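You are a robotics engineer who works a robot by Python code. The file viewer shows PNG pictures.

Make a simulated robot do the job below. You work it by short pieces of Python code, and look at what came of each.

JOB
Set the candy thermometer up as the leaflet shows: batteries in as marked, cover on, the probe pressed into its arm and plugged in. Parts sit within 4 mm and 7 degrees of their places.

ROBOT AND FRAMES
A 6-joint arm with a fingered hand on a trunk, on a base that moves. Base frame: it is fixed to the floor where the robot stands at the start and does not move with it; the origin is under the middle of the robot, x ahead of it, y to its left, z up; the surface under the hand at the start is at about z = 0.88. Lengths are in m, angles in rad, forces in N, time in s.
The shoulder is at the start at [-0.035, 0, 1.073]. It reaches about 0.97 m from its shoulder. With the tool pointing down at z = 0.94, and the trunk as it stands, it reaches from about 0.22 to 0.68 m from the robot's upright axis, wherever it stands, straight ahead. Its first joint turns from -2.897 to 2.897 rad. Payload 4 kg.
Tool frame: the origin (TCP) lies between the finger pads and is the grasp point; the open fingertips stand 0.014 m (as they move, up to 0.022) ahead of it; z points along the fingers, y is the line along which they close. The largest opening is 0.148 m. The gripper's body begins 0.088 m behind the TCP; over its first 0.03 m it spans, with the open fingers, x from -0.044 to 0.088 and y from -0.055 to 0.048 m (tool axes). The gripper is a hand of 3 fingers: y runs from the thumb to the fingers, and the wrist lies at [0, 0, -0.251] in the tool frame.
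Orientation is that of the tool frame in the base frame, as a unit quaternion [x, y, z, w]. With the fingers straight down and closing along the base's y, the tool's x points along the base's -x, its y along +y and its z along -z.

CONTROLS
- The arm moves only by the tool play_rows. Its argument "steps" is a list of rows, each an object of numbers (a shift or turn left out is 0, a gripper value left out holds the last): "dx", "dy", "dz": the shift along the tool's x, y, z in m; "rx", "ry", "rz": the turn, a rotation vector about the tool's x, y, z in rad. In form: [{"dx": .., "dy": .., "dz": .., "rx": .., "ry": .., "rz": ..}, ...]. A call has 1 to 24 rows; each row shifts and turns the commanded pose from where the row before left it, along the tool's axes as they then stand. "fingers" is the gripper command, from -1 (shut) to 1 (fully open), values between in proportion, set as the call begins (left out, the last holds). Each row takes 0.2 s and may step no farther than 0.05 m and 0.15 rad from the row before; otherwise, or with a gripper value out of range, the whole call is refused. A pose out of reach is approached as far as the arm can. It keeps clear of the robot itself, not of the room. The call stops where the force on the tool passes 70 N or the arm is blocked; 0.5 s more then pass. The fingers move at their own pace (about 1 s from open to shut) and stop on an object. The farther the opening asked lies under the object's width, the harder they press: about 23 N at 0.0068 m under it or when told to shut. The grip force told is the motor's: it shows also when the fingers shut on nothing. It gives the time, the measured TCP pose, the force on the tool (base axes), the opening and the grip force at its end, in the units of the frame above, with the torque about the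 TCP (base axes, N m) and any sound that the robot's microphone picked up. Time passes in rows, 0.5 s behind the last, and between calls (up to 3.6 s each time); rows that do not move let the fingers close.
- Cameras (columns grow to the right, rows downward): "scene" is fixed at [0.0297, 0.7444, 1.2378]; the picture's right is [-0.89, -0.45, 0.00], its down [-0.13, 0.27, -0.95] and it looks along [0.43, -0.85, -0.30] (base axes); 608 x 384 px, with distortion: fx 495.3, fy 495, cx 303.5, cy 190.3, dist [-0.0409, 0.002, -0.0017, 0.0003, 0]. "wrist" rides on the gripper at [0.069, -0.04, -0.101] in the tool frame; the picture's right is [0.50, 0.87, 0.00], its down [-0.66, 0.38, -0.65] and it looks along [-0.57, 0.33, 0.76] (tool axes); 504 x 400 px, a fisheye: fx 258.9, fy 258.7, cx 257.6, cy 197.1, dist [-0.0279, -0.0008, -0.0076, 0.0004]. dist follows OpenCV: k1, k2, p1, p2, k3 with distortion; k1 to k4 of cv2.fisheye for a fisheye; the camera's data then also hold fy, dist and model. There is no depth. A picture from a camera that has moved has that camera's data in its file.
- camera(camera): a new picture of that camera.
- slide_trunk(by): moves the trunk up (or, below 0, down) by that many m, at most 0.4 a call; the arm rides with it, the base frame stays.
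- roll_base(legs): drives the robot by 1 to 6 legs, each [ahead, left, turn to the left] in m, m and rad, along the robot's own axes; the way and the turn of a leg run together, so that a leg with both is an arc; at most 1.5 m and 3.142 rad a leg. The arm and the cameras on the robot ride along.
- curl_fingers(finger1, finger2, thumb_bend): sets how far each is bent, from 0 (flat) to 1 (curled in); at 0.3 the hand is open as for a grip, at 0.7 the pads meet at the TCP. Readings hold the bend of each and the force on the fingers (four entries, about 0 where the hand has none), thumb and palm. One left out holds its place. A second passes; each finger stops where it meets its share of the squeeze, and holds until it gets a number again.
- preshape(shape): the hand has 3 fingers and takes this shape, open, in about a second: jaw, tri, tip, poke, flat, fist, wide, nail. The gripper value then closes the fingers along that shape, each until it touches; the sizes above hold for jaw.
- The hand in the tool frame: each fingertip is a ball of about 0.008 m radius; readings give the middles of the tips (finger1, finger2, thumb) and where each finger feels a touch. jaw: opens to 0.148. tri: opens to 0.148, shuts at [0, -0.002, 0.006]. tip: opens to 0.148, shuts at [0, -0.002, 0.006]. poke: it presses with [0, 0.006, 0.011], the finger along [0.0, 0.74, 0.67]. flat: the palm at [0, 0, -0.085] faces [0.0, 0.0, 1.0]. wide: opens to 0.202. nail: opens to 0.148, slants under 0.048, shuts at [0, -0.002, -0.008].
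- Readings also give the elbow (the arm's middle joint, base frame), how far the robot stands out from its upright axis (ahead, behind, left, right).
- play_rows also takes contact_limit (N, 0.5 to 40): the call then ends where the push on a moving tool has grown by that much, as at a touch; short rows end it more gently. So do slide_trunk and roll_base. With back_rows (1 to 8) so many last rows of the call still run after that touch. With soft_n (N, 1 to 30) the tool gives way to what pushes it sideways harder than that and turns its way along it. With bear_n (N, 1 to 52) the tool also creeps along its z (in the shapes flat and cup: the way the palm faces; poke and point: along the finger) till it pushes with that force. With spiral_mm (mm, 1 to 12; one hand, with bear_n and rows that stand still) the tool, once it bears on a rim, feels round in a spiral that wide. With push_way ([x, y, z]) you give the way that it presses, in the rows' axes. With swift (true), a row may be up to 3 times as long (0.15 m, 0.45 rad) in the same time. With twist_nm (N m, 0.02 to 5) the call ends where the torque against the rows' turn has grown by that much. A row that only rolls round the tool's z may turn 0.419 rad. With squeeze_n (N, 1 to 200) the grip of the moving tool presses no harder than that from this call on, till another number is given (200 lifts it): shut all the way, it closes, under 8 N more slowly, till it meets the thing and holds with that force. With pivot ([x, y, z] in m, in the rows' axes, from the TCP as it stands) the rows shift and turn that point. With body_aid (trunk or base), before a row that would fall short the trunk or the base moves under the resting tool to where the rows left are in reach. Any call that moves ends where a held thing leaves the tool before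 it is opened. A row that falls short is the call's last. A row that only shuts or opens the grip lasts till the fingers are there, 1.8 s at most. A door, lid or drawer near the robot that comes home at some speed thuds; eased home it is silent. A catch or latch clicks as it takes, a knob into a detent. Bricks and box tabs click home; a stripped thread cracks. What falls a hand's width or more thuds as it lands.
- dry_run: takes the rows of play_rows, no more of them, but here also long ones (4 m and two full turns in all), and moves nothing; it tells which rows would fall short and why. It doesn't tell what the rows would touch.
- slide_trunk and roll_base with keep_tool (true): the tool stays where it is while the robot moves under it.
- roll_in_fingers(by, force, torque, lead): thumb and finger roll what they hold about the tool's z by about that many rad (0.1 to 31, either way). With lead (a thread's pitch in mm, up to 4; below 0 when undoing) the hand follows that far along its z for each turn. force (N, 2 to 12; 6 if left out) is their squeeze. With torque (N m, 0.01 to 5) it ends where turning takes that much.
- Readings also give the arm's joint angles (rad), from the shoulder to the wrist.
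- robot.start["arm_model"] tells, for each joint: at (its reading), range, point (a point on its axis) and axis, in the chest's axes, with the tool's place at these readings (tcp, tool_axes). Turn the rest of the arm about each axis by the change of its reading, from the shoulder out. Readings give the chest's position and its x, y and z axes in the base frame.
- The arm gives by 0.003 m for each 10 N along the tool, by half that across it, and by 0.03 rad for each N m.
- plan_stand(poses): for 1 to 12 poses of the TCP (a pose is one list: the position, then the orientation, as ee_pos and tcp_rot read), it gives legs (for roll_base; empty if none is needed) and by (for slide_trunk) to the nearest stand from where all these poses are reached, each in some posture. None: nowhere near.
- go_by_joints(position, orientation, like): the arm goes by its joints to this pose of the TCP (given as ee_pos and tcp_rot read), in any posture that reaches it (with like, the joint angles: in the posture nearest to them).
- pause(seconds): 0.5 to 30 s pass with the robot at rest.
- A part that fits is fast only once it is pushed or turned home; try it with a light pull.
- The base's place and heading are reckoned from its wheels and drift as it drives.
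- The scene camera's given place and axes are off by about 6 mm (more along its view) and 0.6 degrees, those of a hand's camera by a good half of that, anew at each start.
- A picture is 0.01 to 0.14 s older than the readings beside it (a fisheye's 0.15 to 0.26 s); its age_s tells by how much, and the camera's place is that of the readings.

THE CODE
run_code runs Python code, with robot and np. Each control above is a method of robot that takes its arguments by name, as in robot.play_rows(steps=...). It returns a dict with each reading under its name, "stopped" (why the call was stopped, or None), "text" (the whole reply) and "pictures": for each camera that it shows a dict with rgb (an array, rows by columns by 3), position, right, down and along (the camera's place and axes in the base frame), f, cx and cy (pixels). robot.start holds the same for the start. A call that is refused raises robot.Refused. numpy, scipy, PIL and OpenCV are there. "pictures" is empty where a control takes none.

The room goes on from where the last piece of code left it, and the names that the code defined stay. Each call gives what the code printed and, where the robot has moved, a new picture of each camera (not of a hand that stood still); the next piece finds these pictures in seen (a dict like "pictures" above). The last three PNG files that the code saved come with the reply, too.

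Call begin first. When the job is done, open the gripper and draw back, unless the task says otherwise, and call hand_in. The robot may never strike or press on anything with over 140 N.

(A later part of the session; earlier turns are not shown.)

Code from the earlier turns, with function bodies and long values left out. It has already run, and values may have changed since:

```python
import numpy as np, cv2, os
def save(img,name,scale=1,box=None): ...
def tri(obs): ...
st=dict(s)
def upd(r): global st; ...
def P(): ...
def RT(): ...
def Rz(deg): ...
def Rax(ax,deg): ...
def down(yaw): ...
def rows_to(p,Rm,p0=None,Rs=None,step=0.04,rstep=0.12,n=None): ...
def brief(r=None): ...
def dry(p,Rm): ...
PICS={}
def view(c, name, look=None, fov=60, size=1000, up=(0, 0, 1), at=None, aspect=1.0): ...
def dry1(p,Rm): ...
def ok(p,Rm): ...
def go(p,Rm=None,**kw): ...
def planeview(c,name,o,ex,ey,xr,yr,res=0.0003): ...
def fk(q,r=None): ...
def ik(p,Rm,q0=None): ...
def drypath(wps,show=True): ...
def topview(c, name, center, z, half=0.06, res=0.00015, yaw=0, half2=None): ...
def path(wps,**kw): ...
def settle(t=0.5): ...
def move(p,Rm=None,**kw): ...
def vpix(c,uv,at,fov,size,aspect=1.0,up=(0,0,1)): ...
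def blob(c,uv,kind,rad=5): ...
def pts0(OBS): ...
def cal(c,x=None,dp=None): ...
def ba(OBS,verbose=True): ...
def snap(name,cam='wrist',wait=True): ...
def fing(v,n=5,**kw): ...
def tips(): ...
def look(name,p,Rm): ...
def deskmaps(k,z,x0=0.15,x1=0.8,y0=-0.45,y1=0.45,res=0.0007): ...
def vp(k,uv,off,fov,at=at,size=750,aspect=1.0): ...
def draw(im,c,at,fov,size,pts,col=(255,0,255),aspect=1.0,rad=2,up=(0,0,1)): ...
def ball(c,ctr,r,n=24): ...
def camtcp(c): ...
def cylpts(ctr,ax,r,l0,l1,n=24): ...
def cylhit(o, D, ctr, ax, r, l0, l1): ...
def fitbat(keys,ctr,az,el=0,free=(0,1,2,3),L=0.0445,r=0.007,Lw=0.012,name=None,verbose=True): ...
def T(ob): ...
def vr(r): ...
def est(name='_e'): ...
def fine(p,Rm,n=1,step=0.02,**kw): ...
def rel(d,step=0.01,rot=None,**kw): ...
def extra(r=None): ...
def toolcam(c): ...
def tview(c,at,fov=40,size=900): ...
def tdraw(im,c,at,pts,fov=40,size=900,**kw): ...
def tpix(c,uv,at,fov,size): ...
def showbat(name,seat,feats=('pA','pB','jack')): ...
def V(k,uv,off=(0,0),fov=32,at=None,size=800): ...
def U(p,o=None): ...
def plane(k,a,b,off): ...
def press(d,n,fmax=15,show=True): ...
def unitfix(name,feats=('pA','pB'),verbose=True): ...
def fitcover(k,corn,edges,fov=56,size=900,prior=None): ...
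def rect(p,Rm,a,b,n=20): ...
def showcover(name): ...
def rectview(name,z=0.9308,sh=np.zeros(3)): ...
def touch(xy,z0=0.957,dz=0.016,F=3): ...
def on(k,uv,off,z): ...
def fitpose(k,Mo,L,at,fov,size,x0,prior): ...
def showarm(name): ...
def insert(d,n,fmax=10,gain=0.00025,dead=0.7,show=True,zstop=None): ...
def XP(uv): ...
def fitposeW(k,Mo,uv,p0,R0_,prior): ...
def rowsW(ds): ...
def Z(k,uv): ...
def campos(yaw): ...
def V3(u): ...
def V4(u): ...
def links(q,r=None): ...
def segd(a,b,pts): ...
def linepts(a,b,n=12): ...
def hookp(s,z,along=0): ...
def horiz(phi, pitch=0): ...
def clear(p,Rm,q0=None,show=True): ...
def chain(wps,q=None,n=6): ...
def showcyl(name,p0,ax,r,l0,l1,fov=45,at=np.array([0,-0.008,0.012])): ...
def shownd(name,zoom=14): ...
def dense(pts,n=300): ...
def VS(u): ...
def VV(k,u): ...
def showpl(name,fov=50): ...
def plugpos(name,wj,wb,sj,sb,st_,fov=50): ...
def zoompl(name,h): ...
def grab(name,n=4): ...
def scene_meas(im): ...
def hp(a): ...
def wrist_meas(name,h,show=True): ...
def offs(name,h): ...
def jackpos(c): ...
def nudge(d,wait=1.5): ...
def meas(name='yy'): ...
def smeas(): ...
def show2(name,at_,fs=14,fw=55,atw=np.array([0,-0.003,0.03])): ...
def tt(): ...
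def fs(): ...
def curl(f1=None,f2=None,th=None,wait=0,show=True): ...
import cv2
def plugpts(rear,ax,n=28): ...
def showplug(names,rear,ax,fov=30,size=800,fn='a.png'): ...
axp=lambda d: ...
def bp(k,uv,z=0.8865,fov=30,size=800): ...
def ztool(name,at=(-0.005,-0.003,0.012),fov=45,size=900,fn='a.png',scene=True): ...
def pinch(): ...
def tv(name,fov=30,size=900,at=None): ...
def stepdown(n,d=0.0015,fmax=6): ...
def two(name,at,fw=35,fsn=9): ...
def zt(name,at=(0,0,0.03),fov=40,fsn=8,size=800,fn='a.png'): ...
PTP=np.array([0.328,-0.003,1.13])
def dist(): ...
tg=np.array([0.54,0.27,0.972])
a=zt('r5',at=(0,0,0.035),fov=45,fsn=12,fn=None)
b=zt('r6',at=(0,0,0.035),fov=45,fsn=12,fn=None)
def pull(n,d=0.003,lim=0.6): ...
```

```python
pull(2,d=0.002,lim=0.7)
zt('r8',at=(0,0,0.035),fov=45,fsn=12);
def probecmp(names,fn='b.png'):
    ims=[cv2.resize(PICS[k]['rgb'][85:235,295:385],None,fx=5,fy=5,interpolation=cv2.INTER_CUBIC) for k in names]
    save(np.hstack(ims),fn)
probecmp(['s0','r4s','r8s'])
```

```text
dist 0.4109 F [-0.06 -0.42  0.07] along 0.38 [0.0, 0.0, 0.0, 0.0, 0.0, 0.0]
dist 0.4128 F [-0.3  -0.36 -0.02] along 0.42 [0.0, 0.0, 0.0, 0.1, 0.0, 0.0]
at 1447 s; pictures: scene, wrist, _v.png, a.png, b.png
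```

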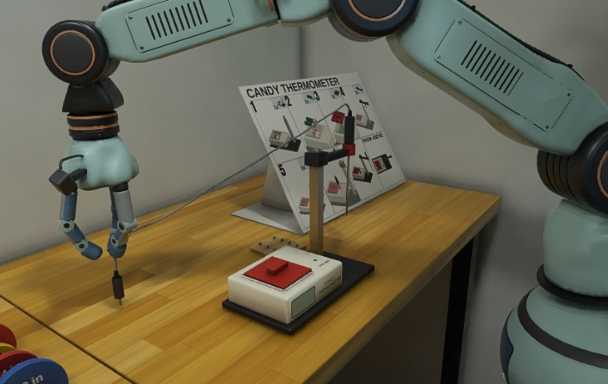

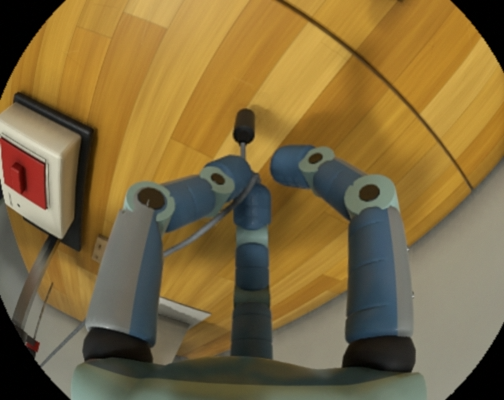

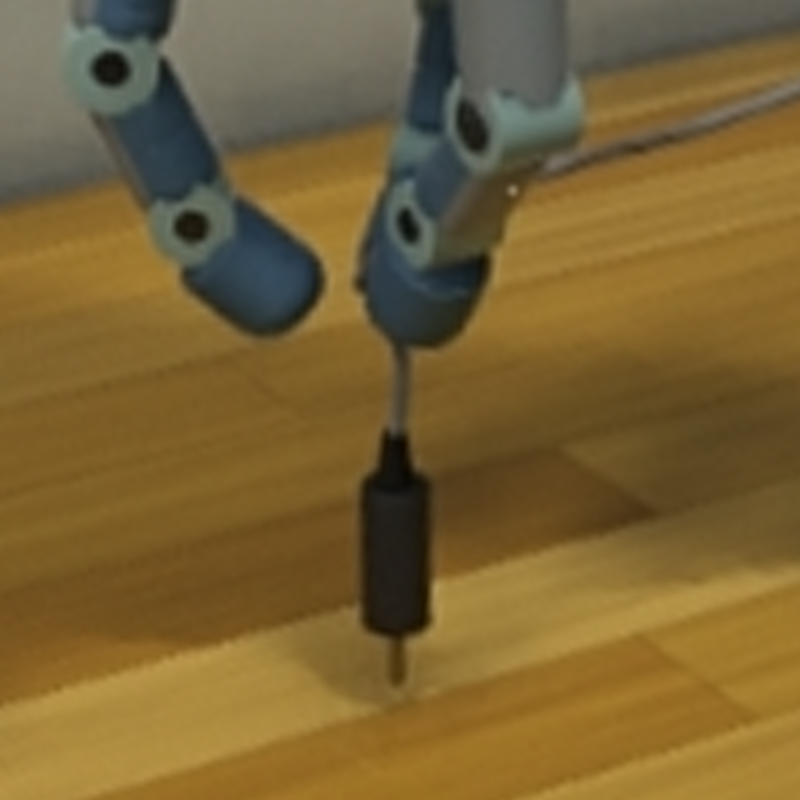

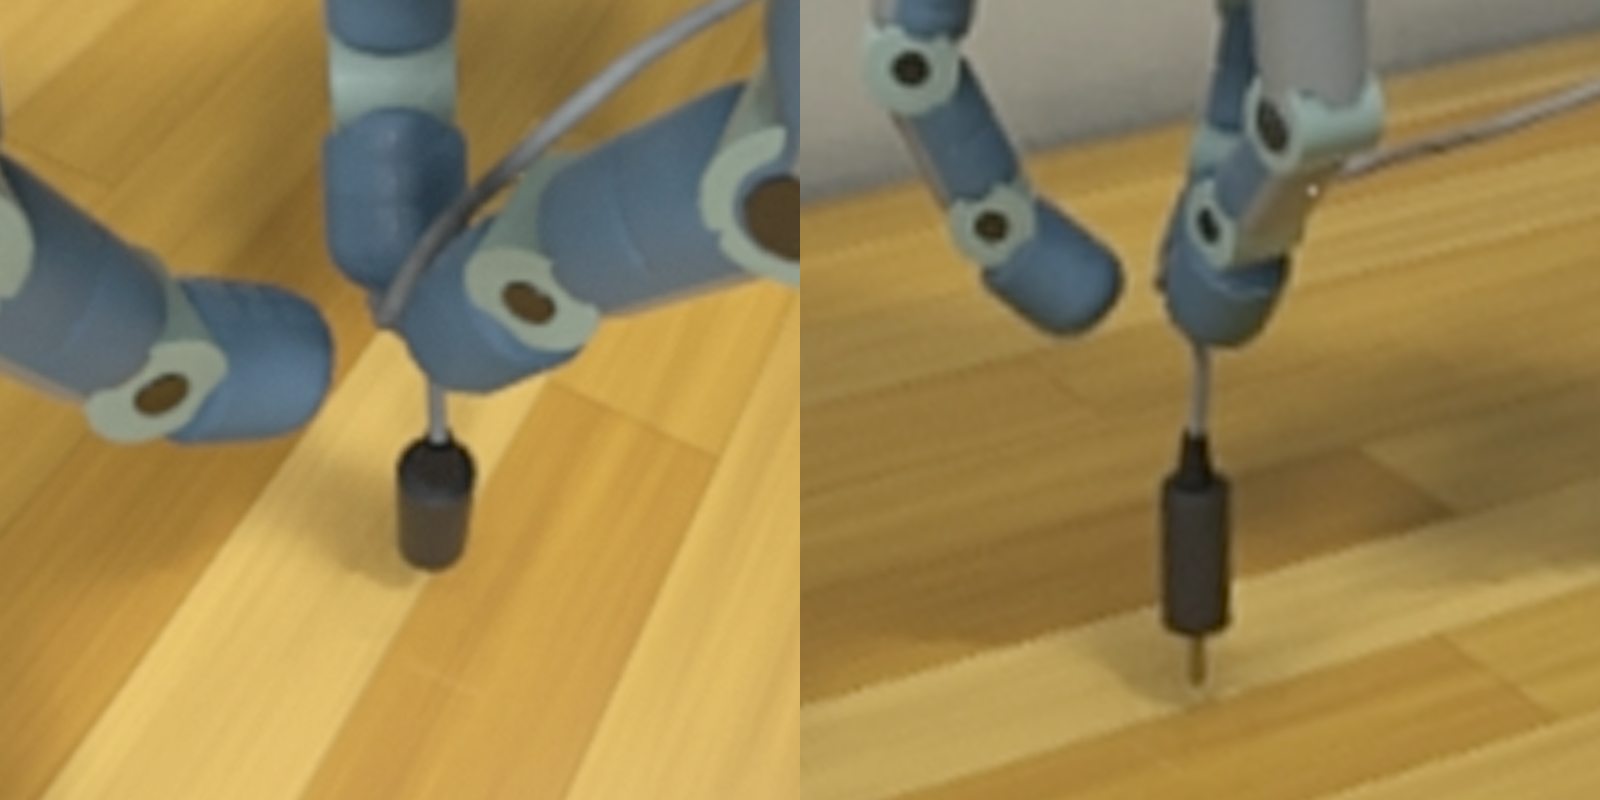

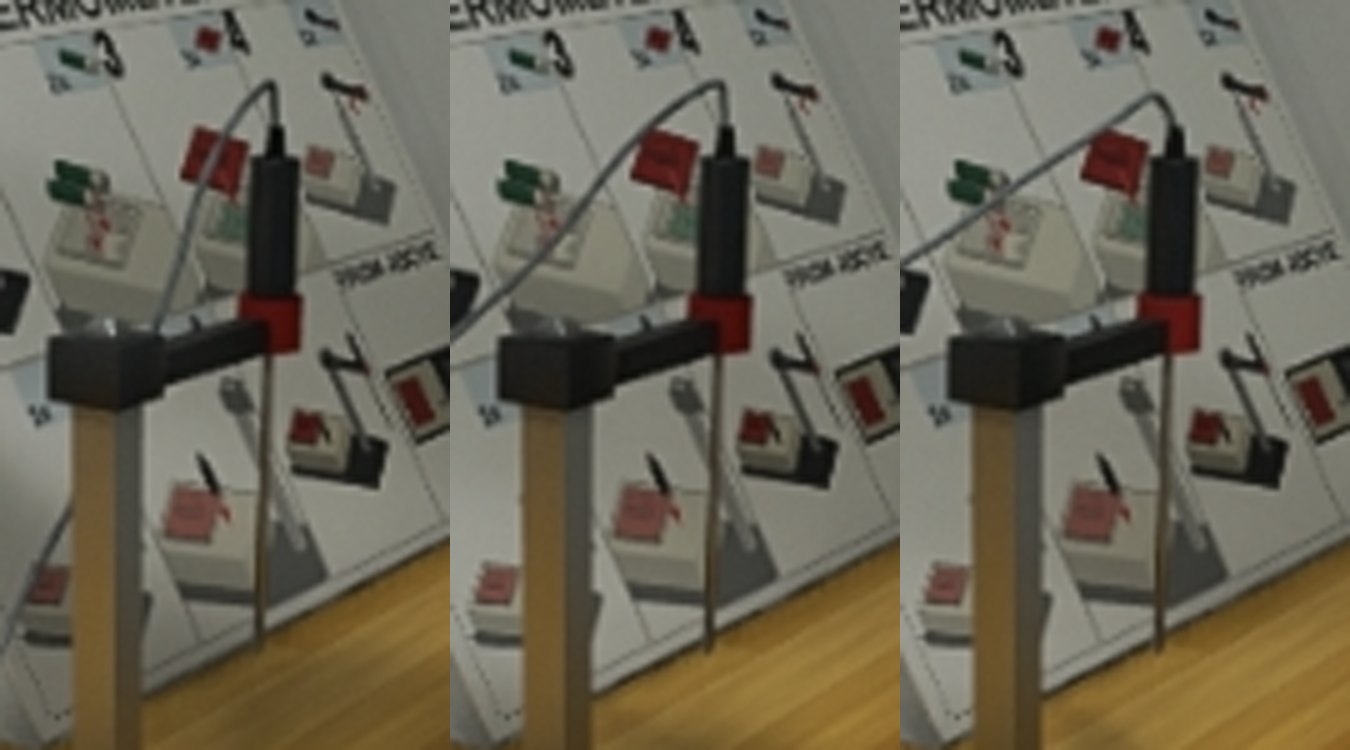

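```python
pull(3,d=0.0025,lim=0.75)
zt('r9',at=(0,0,0.035),fov=45,fsn=12);
probecmp(['s0','r8s','r9s'])
```

```text
dist 0.4142 F [-0.38 -0.32  0.13] along 0.49 [0.1, 0.0, 0.0, 0.0, 0.0, 0.0]
dist 0.4152 F [-0.32 -0.39 -0.05] along 0.45 [0.0, 0.1, 0.0, 0.0, 0.0, 0.1]
dist 0.4177 F [-0.18 -0.5  -0.03] along 0.47 [0.0, 0.0, 0.1, 0.0, 0.0, 0.0]
at 1459 s; pictures: scene, wrist, _v.png, a.png, b.png
```

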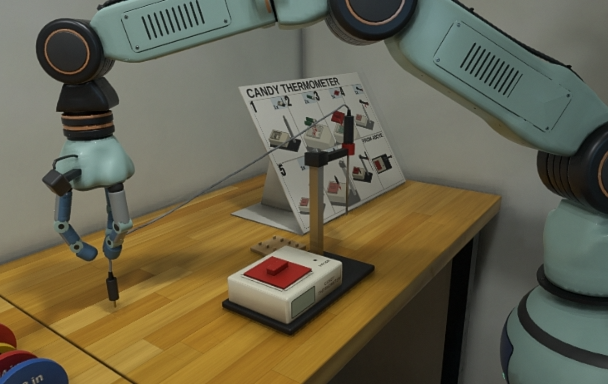

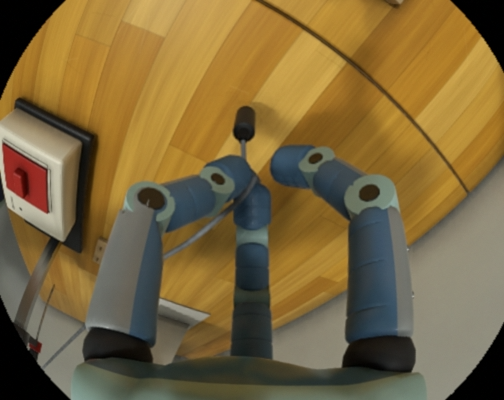

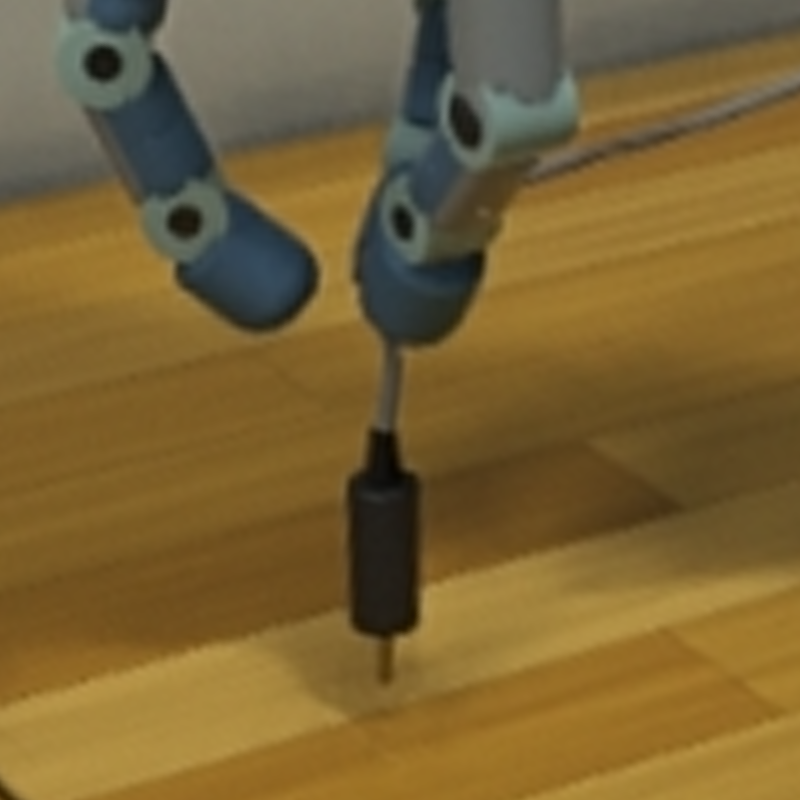

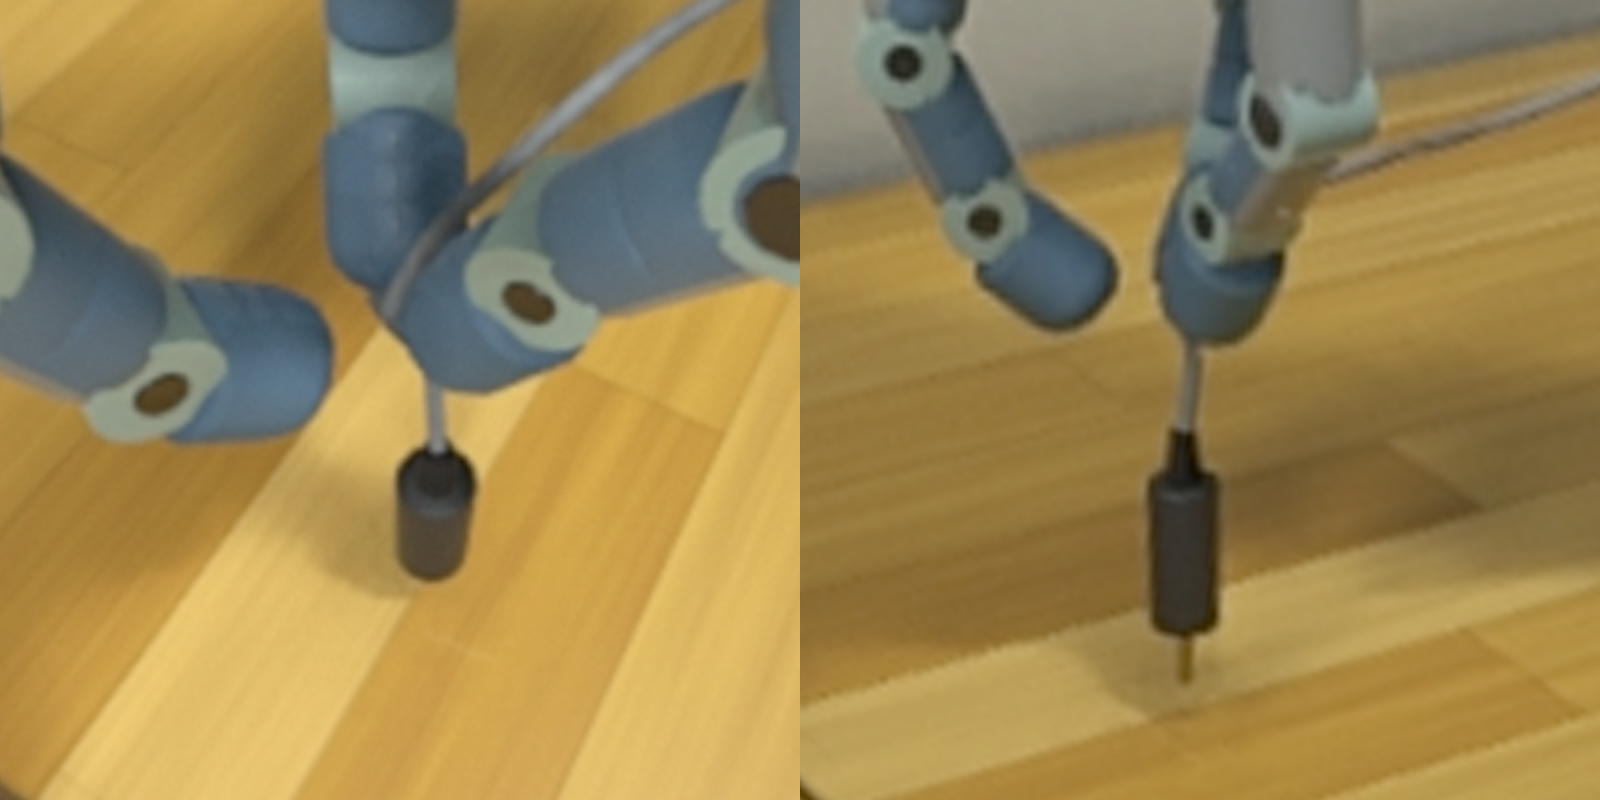

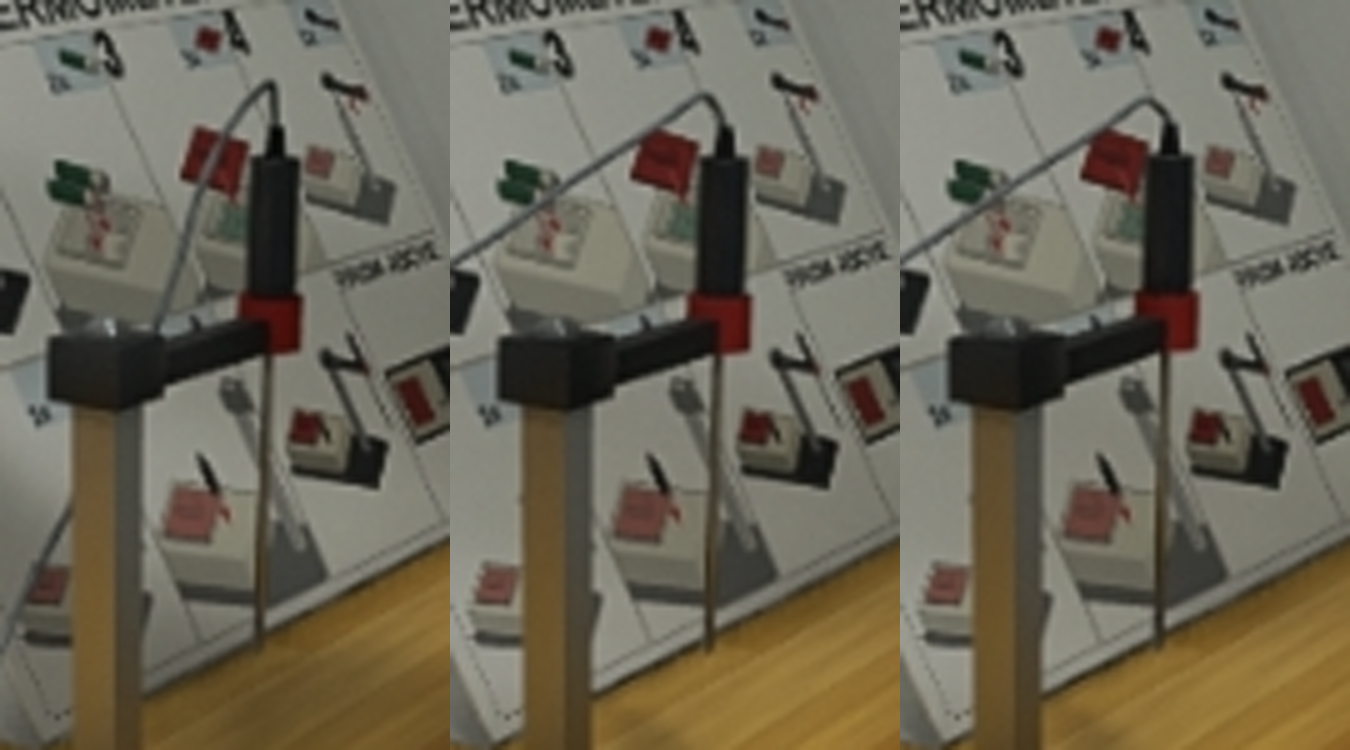

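```python
rel([0.0,-0.02,0.0],step=0.002)
rel([0.012,-0.018,0.0],step=0.003); settle(1); print(dist())
upd(robot.play_rows(steps=[{}],squeeze_n=200))
curl(f1=0.30,wait=0.5)
zt('r10',at=(0,0,0.035),fov=45,fsn=12);
probecmp(['s0','r9s','r10s'])
```

```text
t 1461.6 p [0.5389 0.3031 0.973 ] z [-0.004 -0.001 -1.   ] y [ 0.993 -0.121 -0.004] F [0.0, 0.1, 0.6] M [0.01, -0.01, -0.02] w 0.0102 g 0.1 stop None
t 1463.8 p [0.5502 0.2841 0.9704] z [-0.003 -0.003 -1.   ] y [ 0.993 -0.121 -0.003] F [0.0, 0.6, 0.4] M [0.0, 0.02, 0.0] w 0.0102 g 0.1 stop None
0.3965343616888705
bend [0.31, 0.7, 0.69] ff [0.0, 0.1, 0.0, 0.1, 0.0, 0.1] tips [[70.0, 39.6, 6.0], [-7.5, 4.2, 6.3], [-0.2, -8.3, 5.9]] rho [80.4  8.6  8.3]
at 1467 s; pictures: scene, wrist, _v.png, a.png, b.png
```

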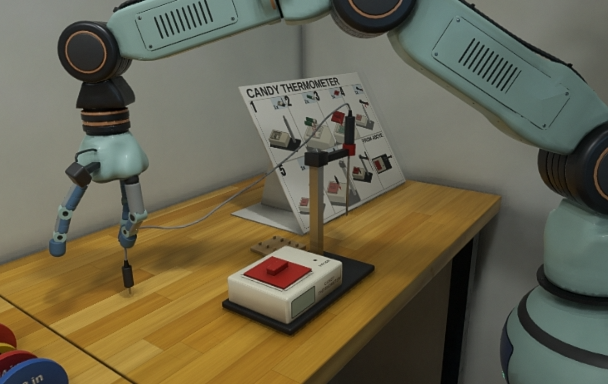

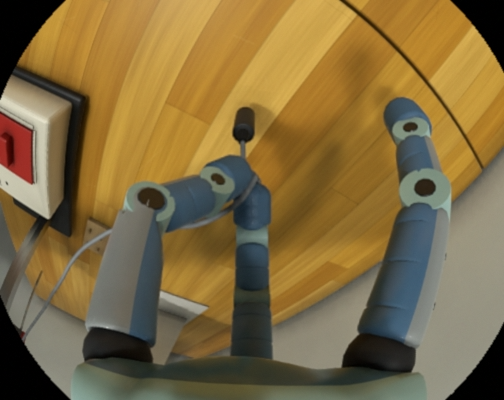

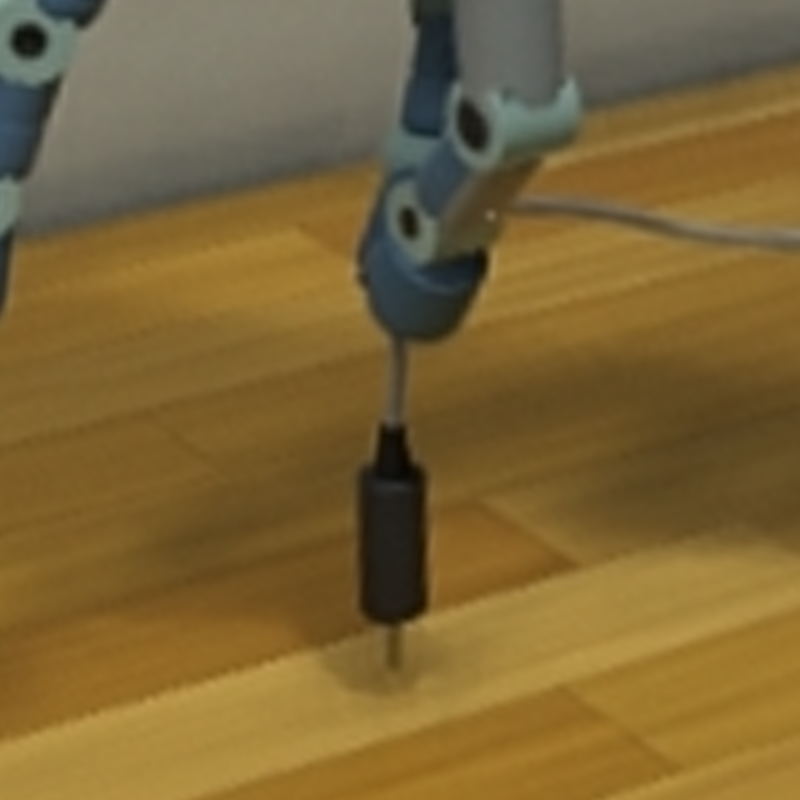

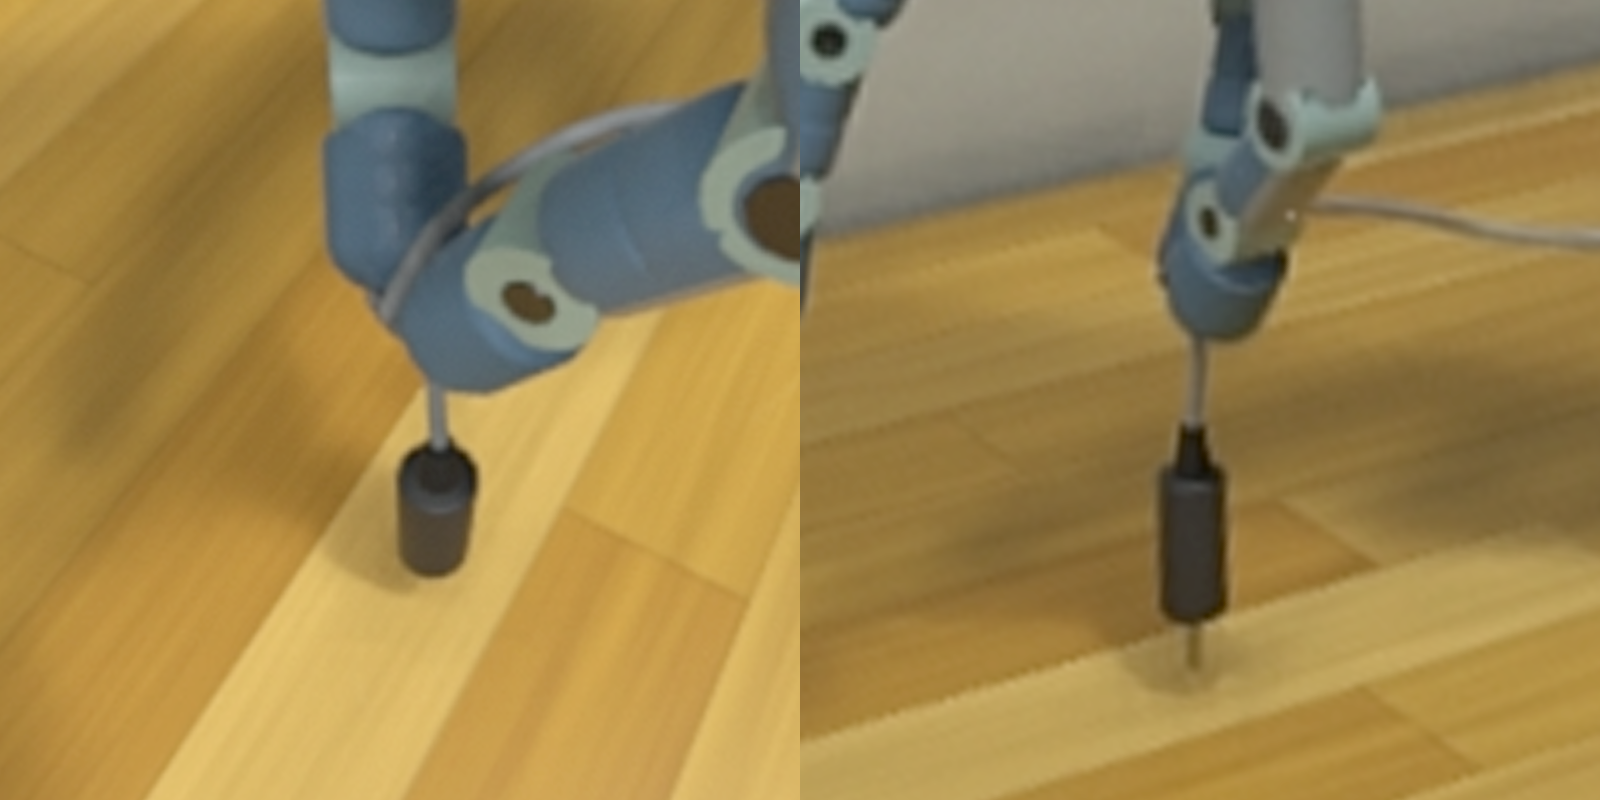

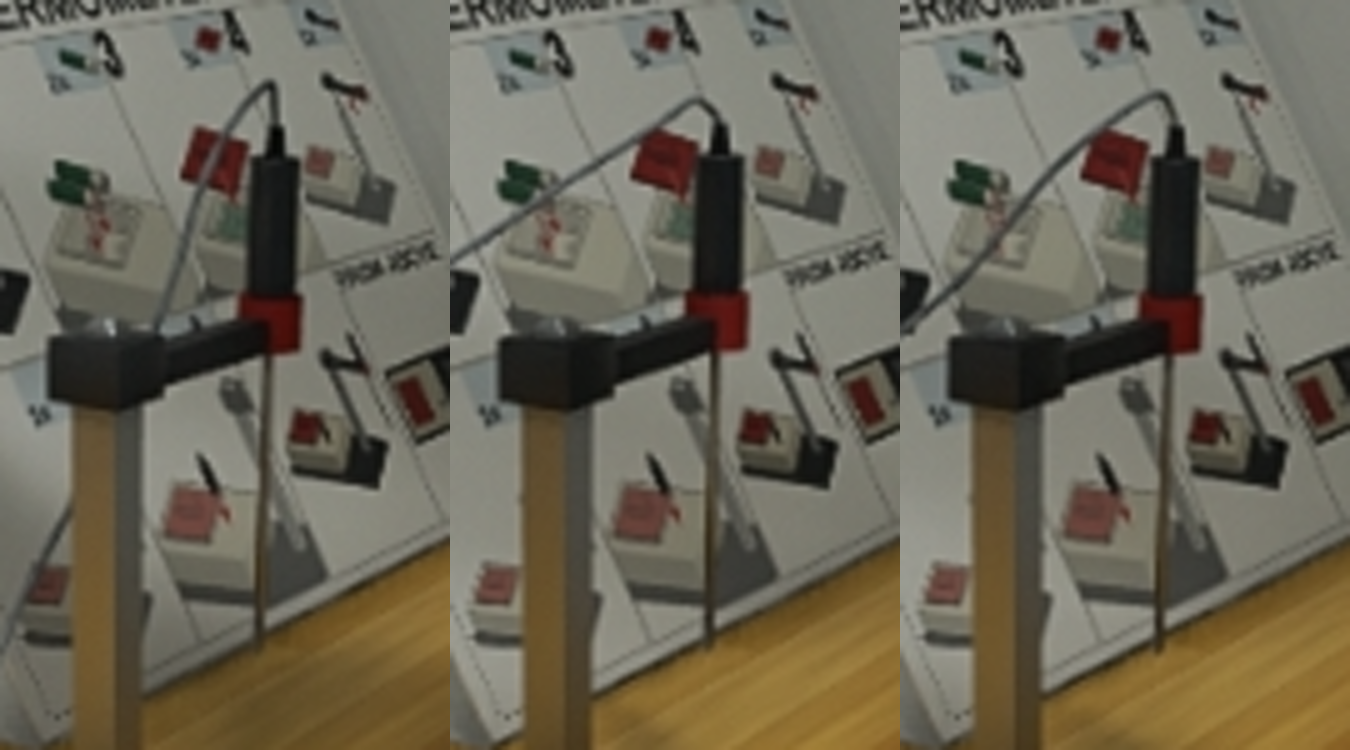

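```python
a_=axp(-97+150)
p0=P().copy()
pts=[p0+np.array([0,0,-0.004])]
for t in np.radians([10,20,30,40,50,60,70,77]):
    pts.append(p0+np.array([0,0,-0.004])-a_*0.080*np.sin(t)+np.array([0,0,0.078*(np.cos(t)-1)]))
prev=p0
for i,q_ in enumerate(pts):
    d=q_-prev; n=int(np.ceil(np.linalg.norm(d)/0.003))
    upd(robot.play_rows(steps=[dict(zip(('dx','dy','dz'),map(float,RT().T@(d/n))))]*n)); prev=q_
    if i==4: a=zt('r11',at=(0.015,0.01,0.025),fov=50,fsn=12,fn=None)
brief()
b=zt('r12',at=(0.015,0.01,0.015),fov=50,fsn=12,fn=None); save(np.vstack([a,b]),'a.png')
```

```text
t 1479.5 p [0.5039 0.2224 0.9073] z [-0.003 -0.003 -1.   ] y [ 0.993 -0.121 -0.003] F [-0.9, -0.2, -0.3] M [-0.03, 0.02, 0.02] w 0.0711 g 0.1 stop None
at 1480 s; pictures: scene, wrist, _v.png, a.png
```

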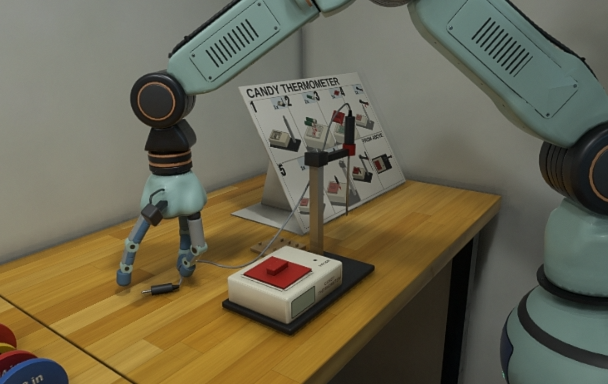

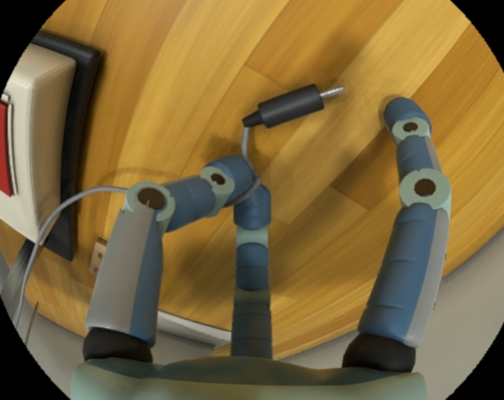

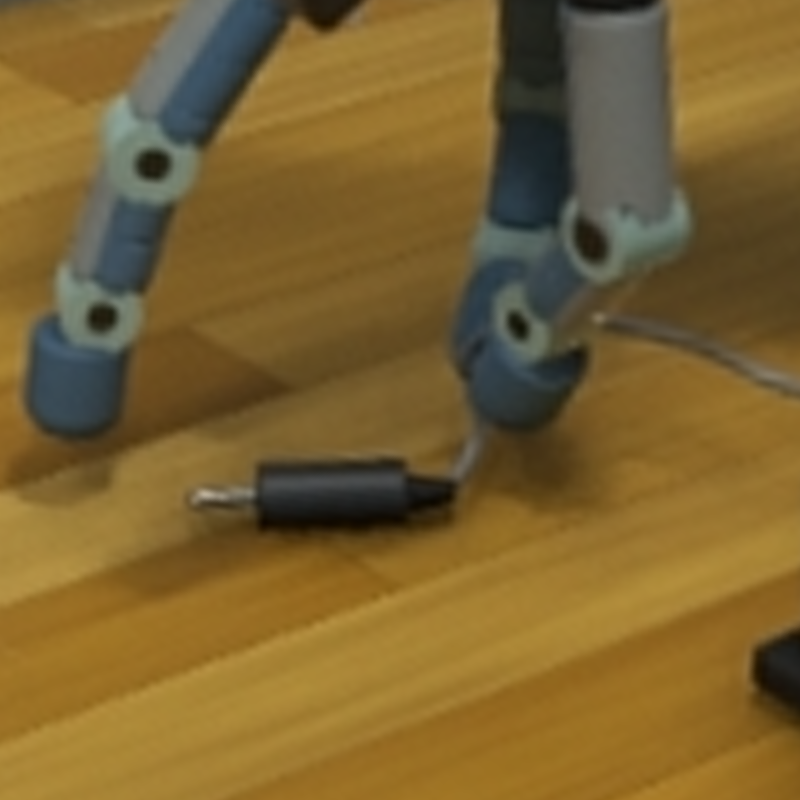

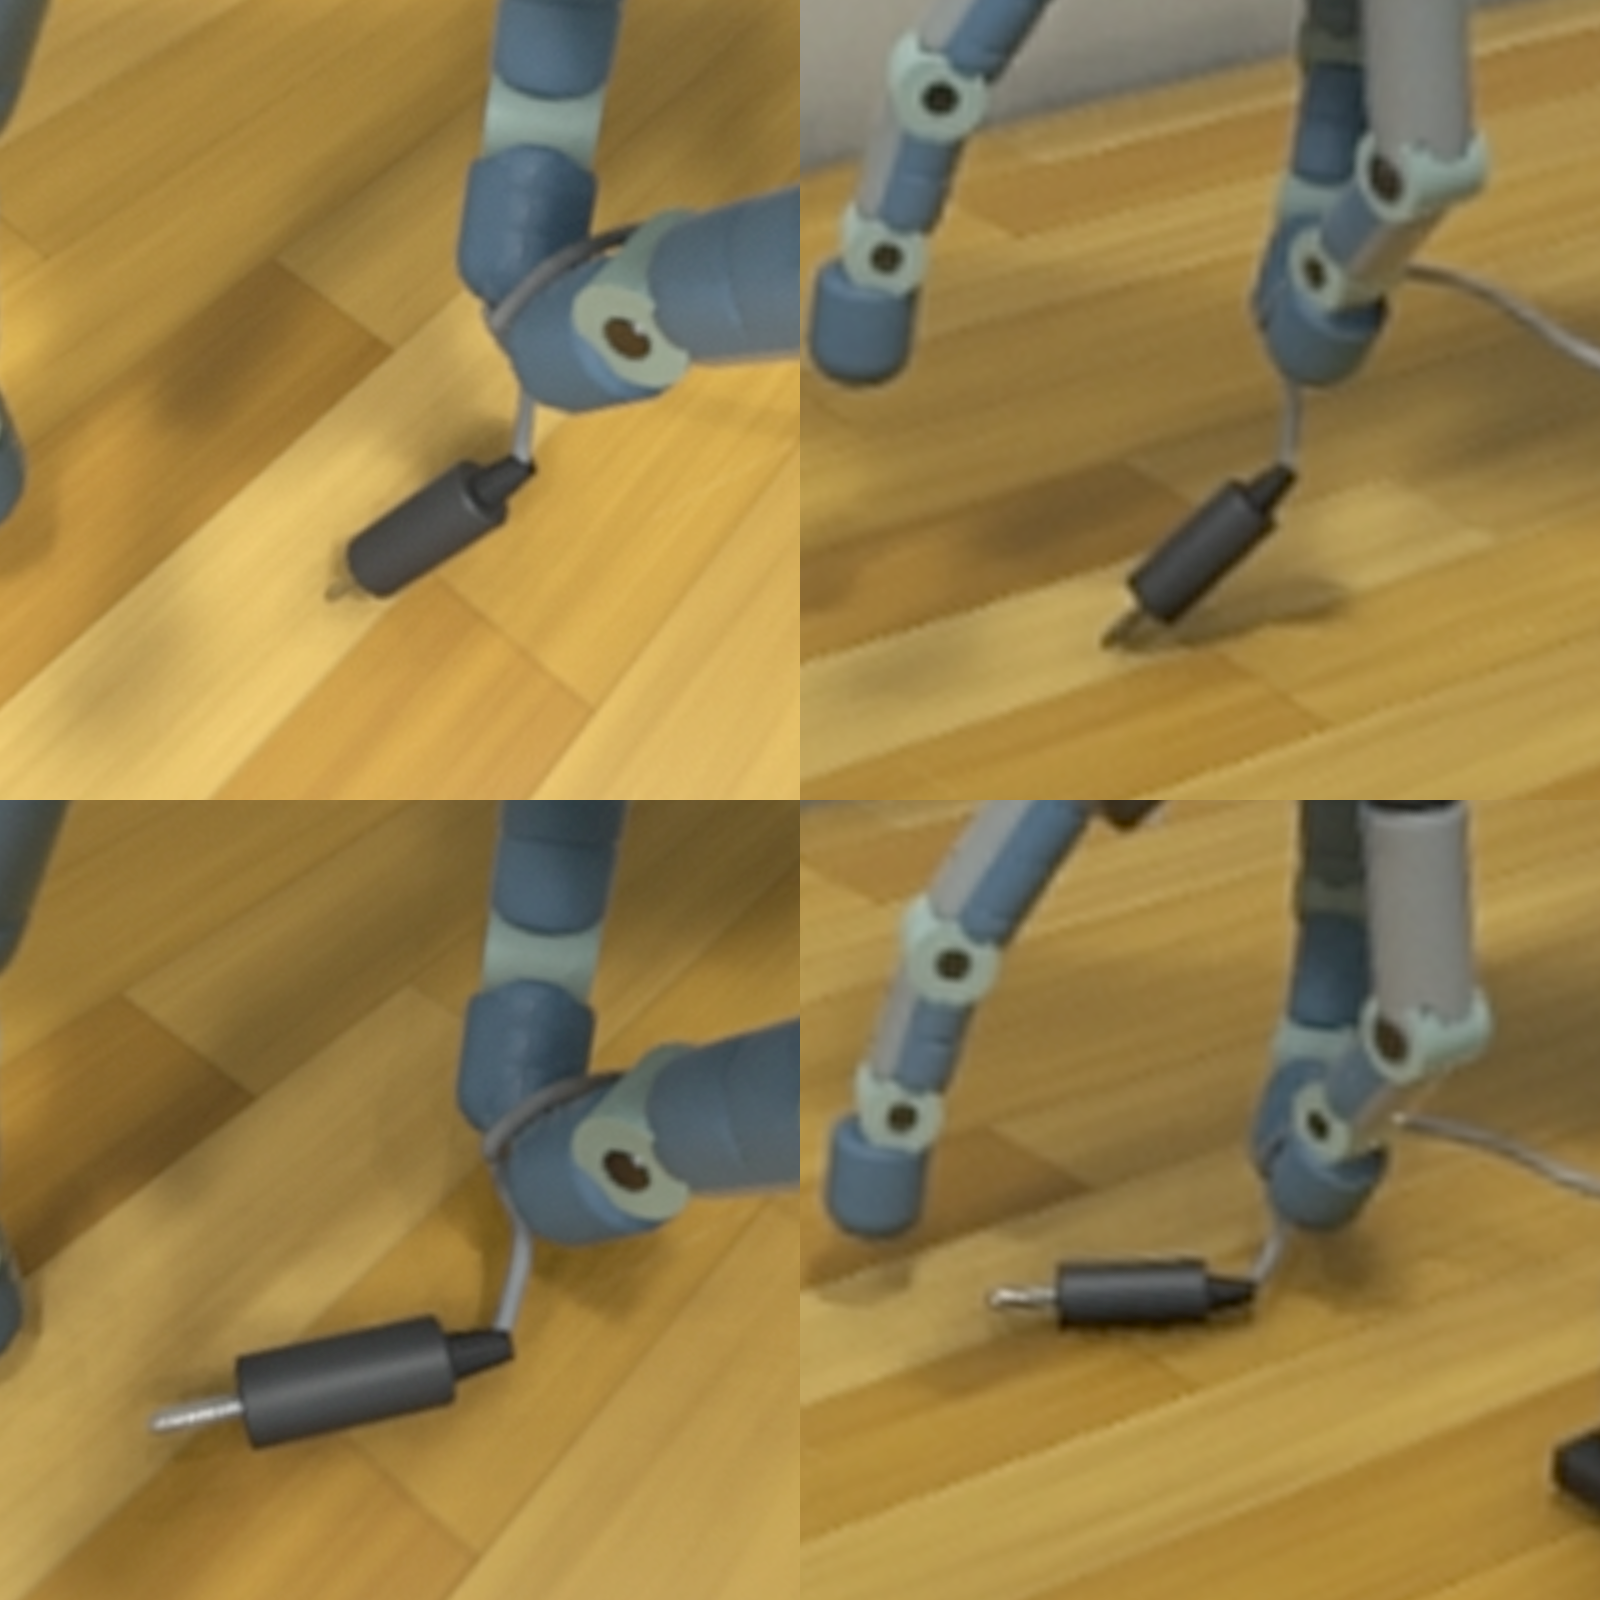

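```python
rel(list(axp(265)*0.025+np.array([0,0,-0.005])),step=0.002)
a=zt('r13',at=(0.015,0.0,0.012),fov=50,fsn=12,fn=None)
upd(robot.play_rows(steps=[{}],squeeze_n=6))
curl(f2=0.66,th=0.66,wait=2.5)
b=zt('r14',at=(0.015,0.0,0.012),fov=50,fsn=12,fn=None); save(np.vstack([a,b]),'a.png')
```

```text
t 1481.0 p [0.5047 0.2195 0.9077] z [-0.003 -0.003 -1.   ] y [ 0.993 -0.121 -0.003] F [-0.1, 0.0, 0.2] M [0.05, 0.0, 0.0] w 0.0711 g 0.1 stop stopped in row 3: the held thing left the tool; the commanded pose is now the measured one
bend [0.3, 0.66, 0.66] ff [0.0, 0.0, 0.1, 0.1, 0.0, 0.1] tips [[71.2, 41.1, 6.2], [-13.2, 7.9, 5.5], [-0.6, -15.1, 6.4]] rho [82.2 15.4 15.1]
at 1486 s; pictures: scene, wrist, _v.png, a.png
```

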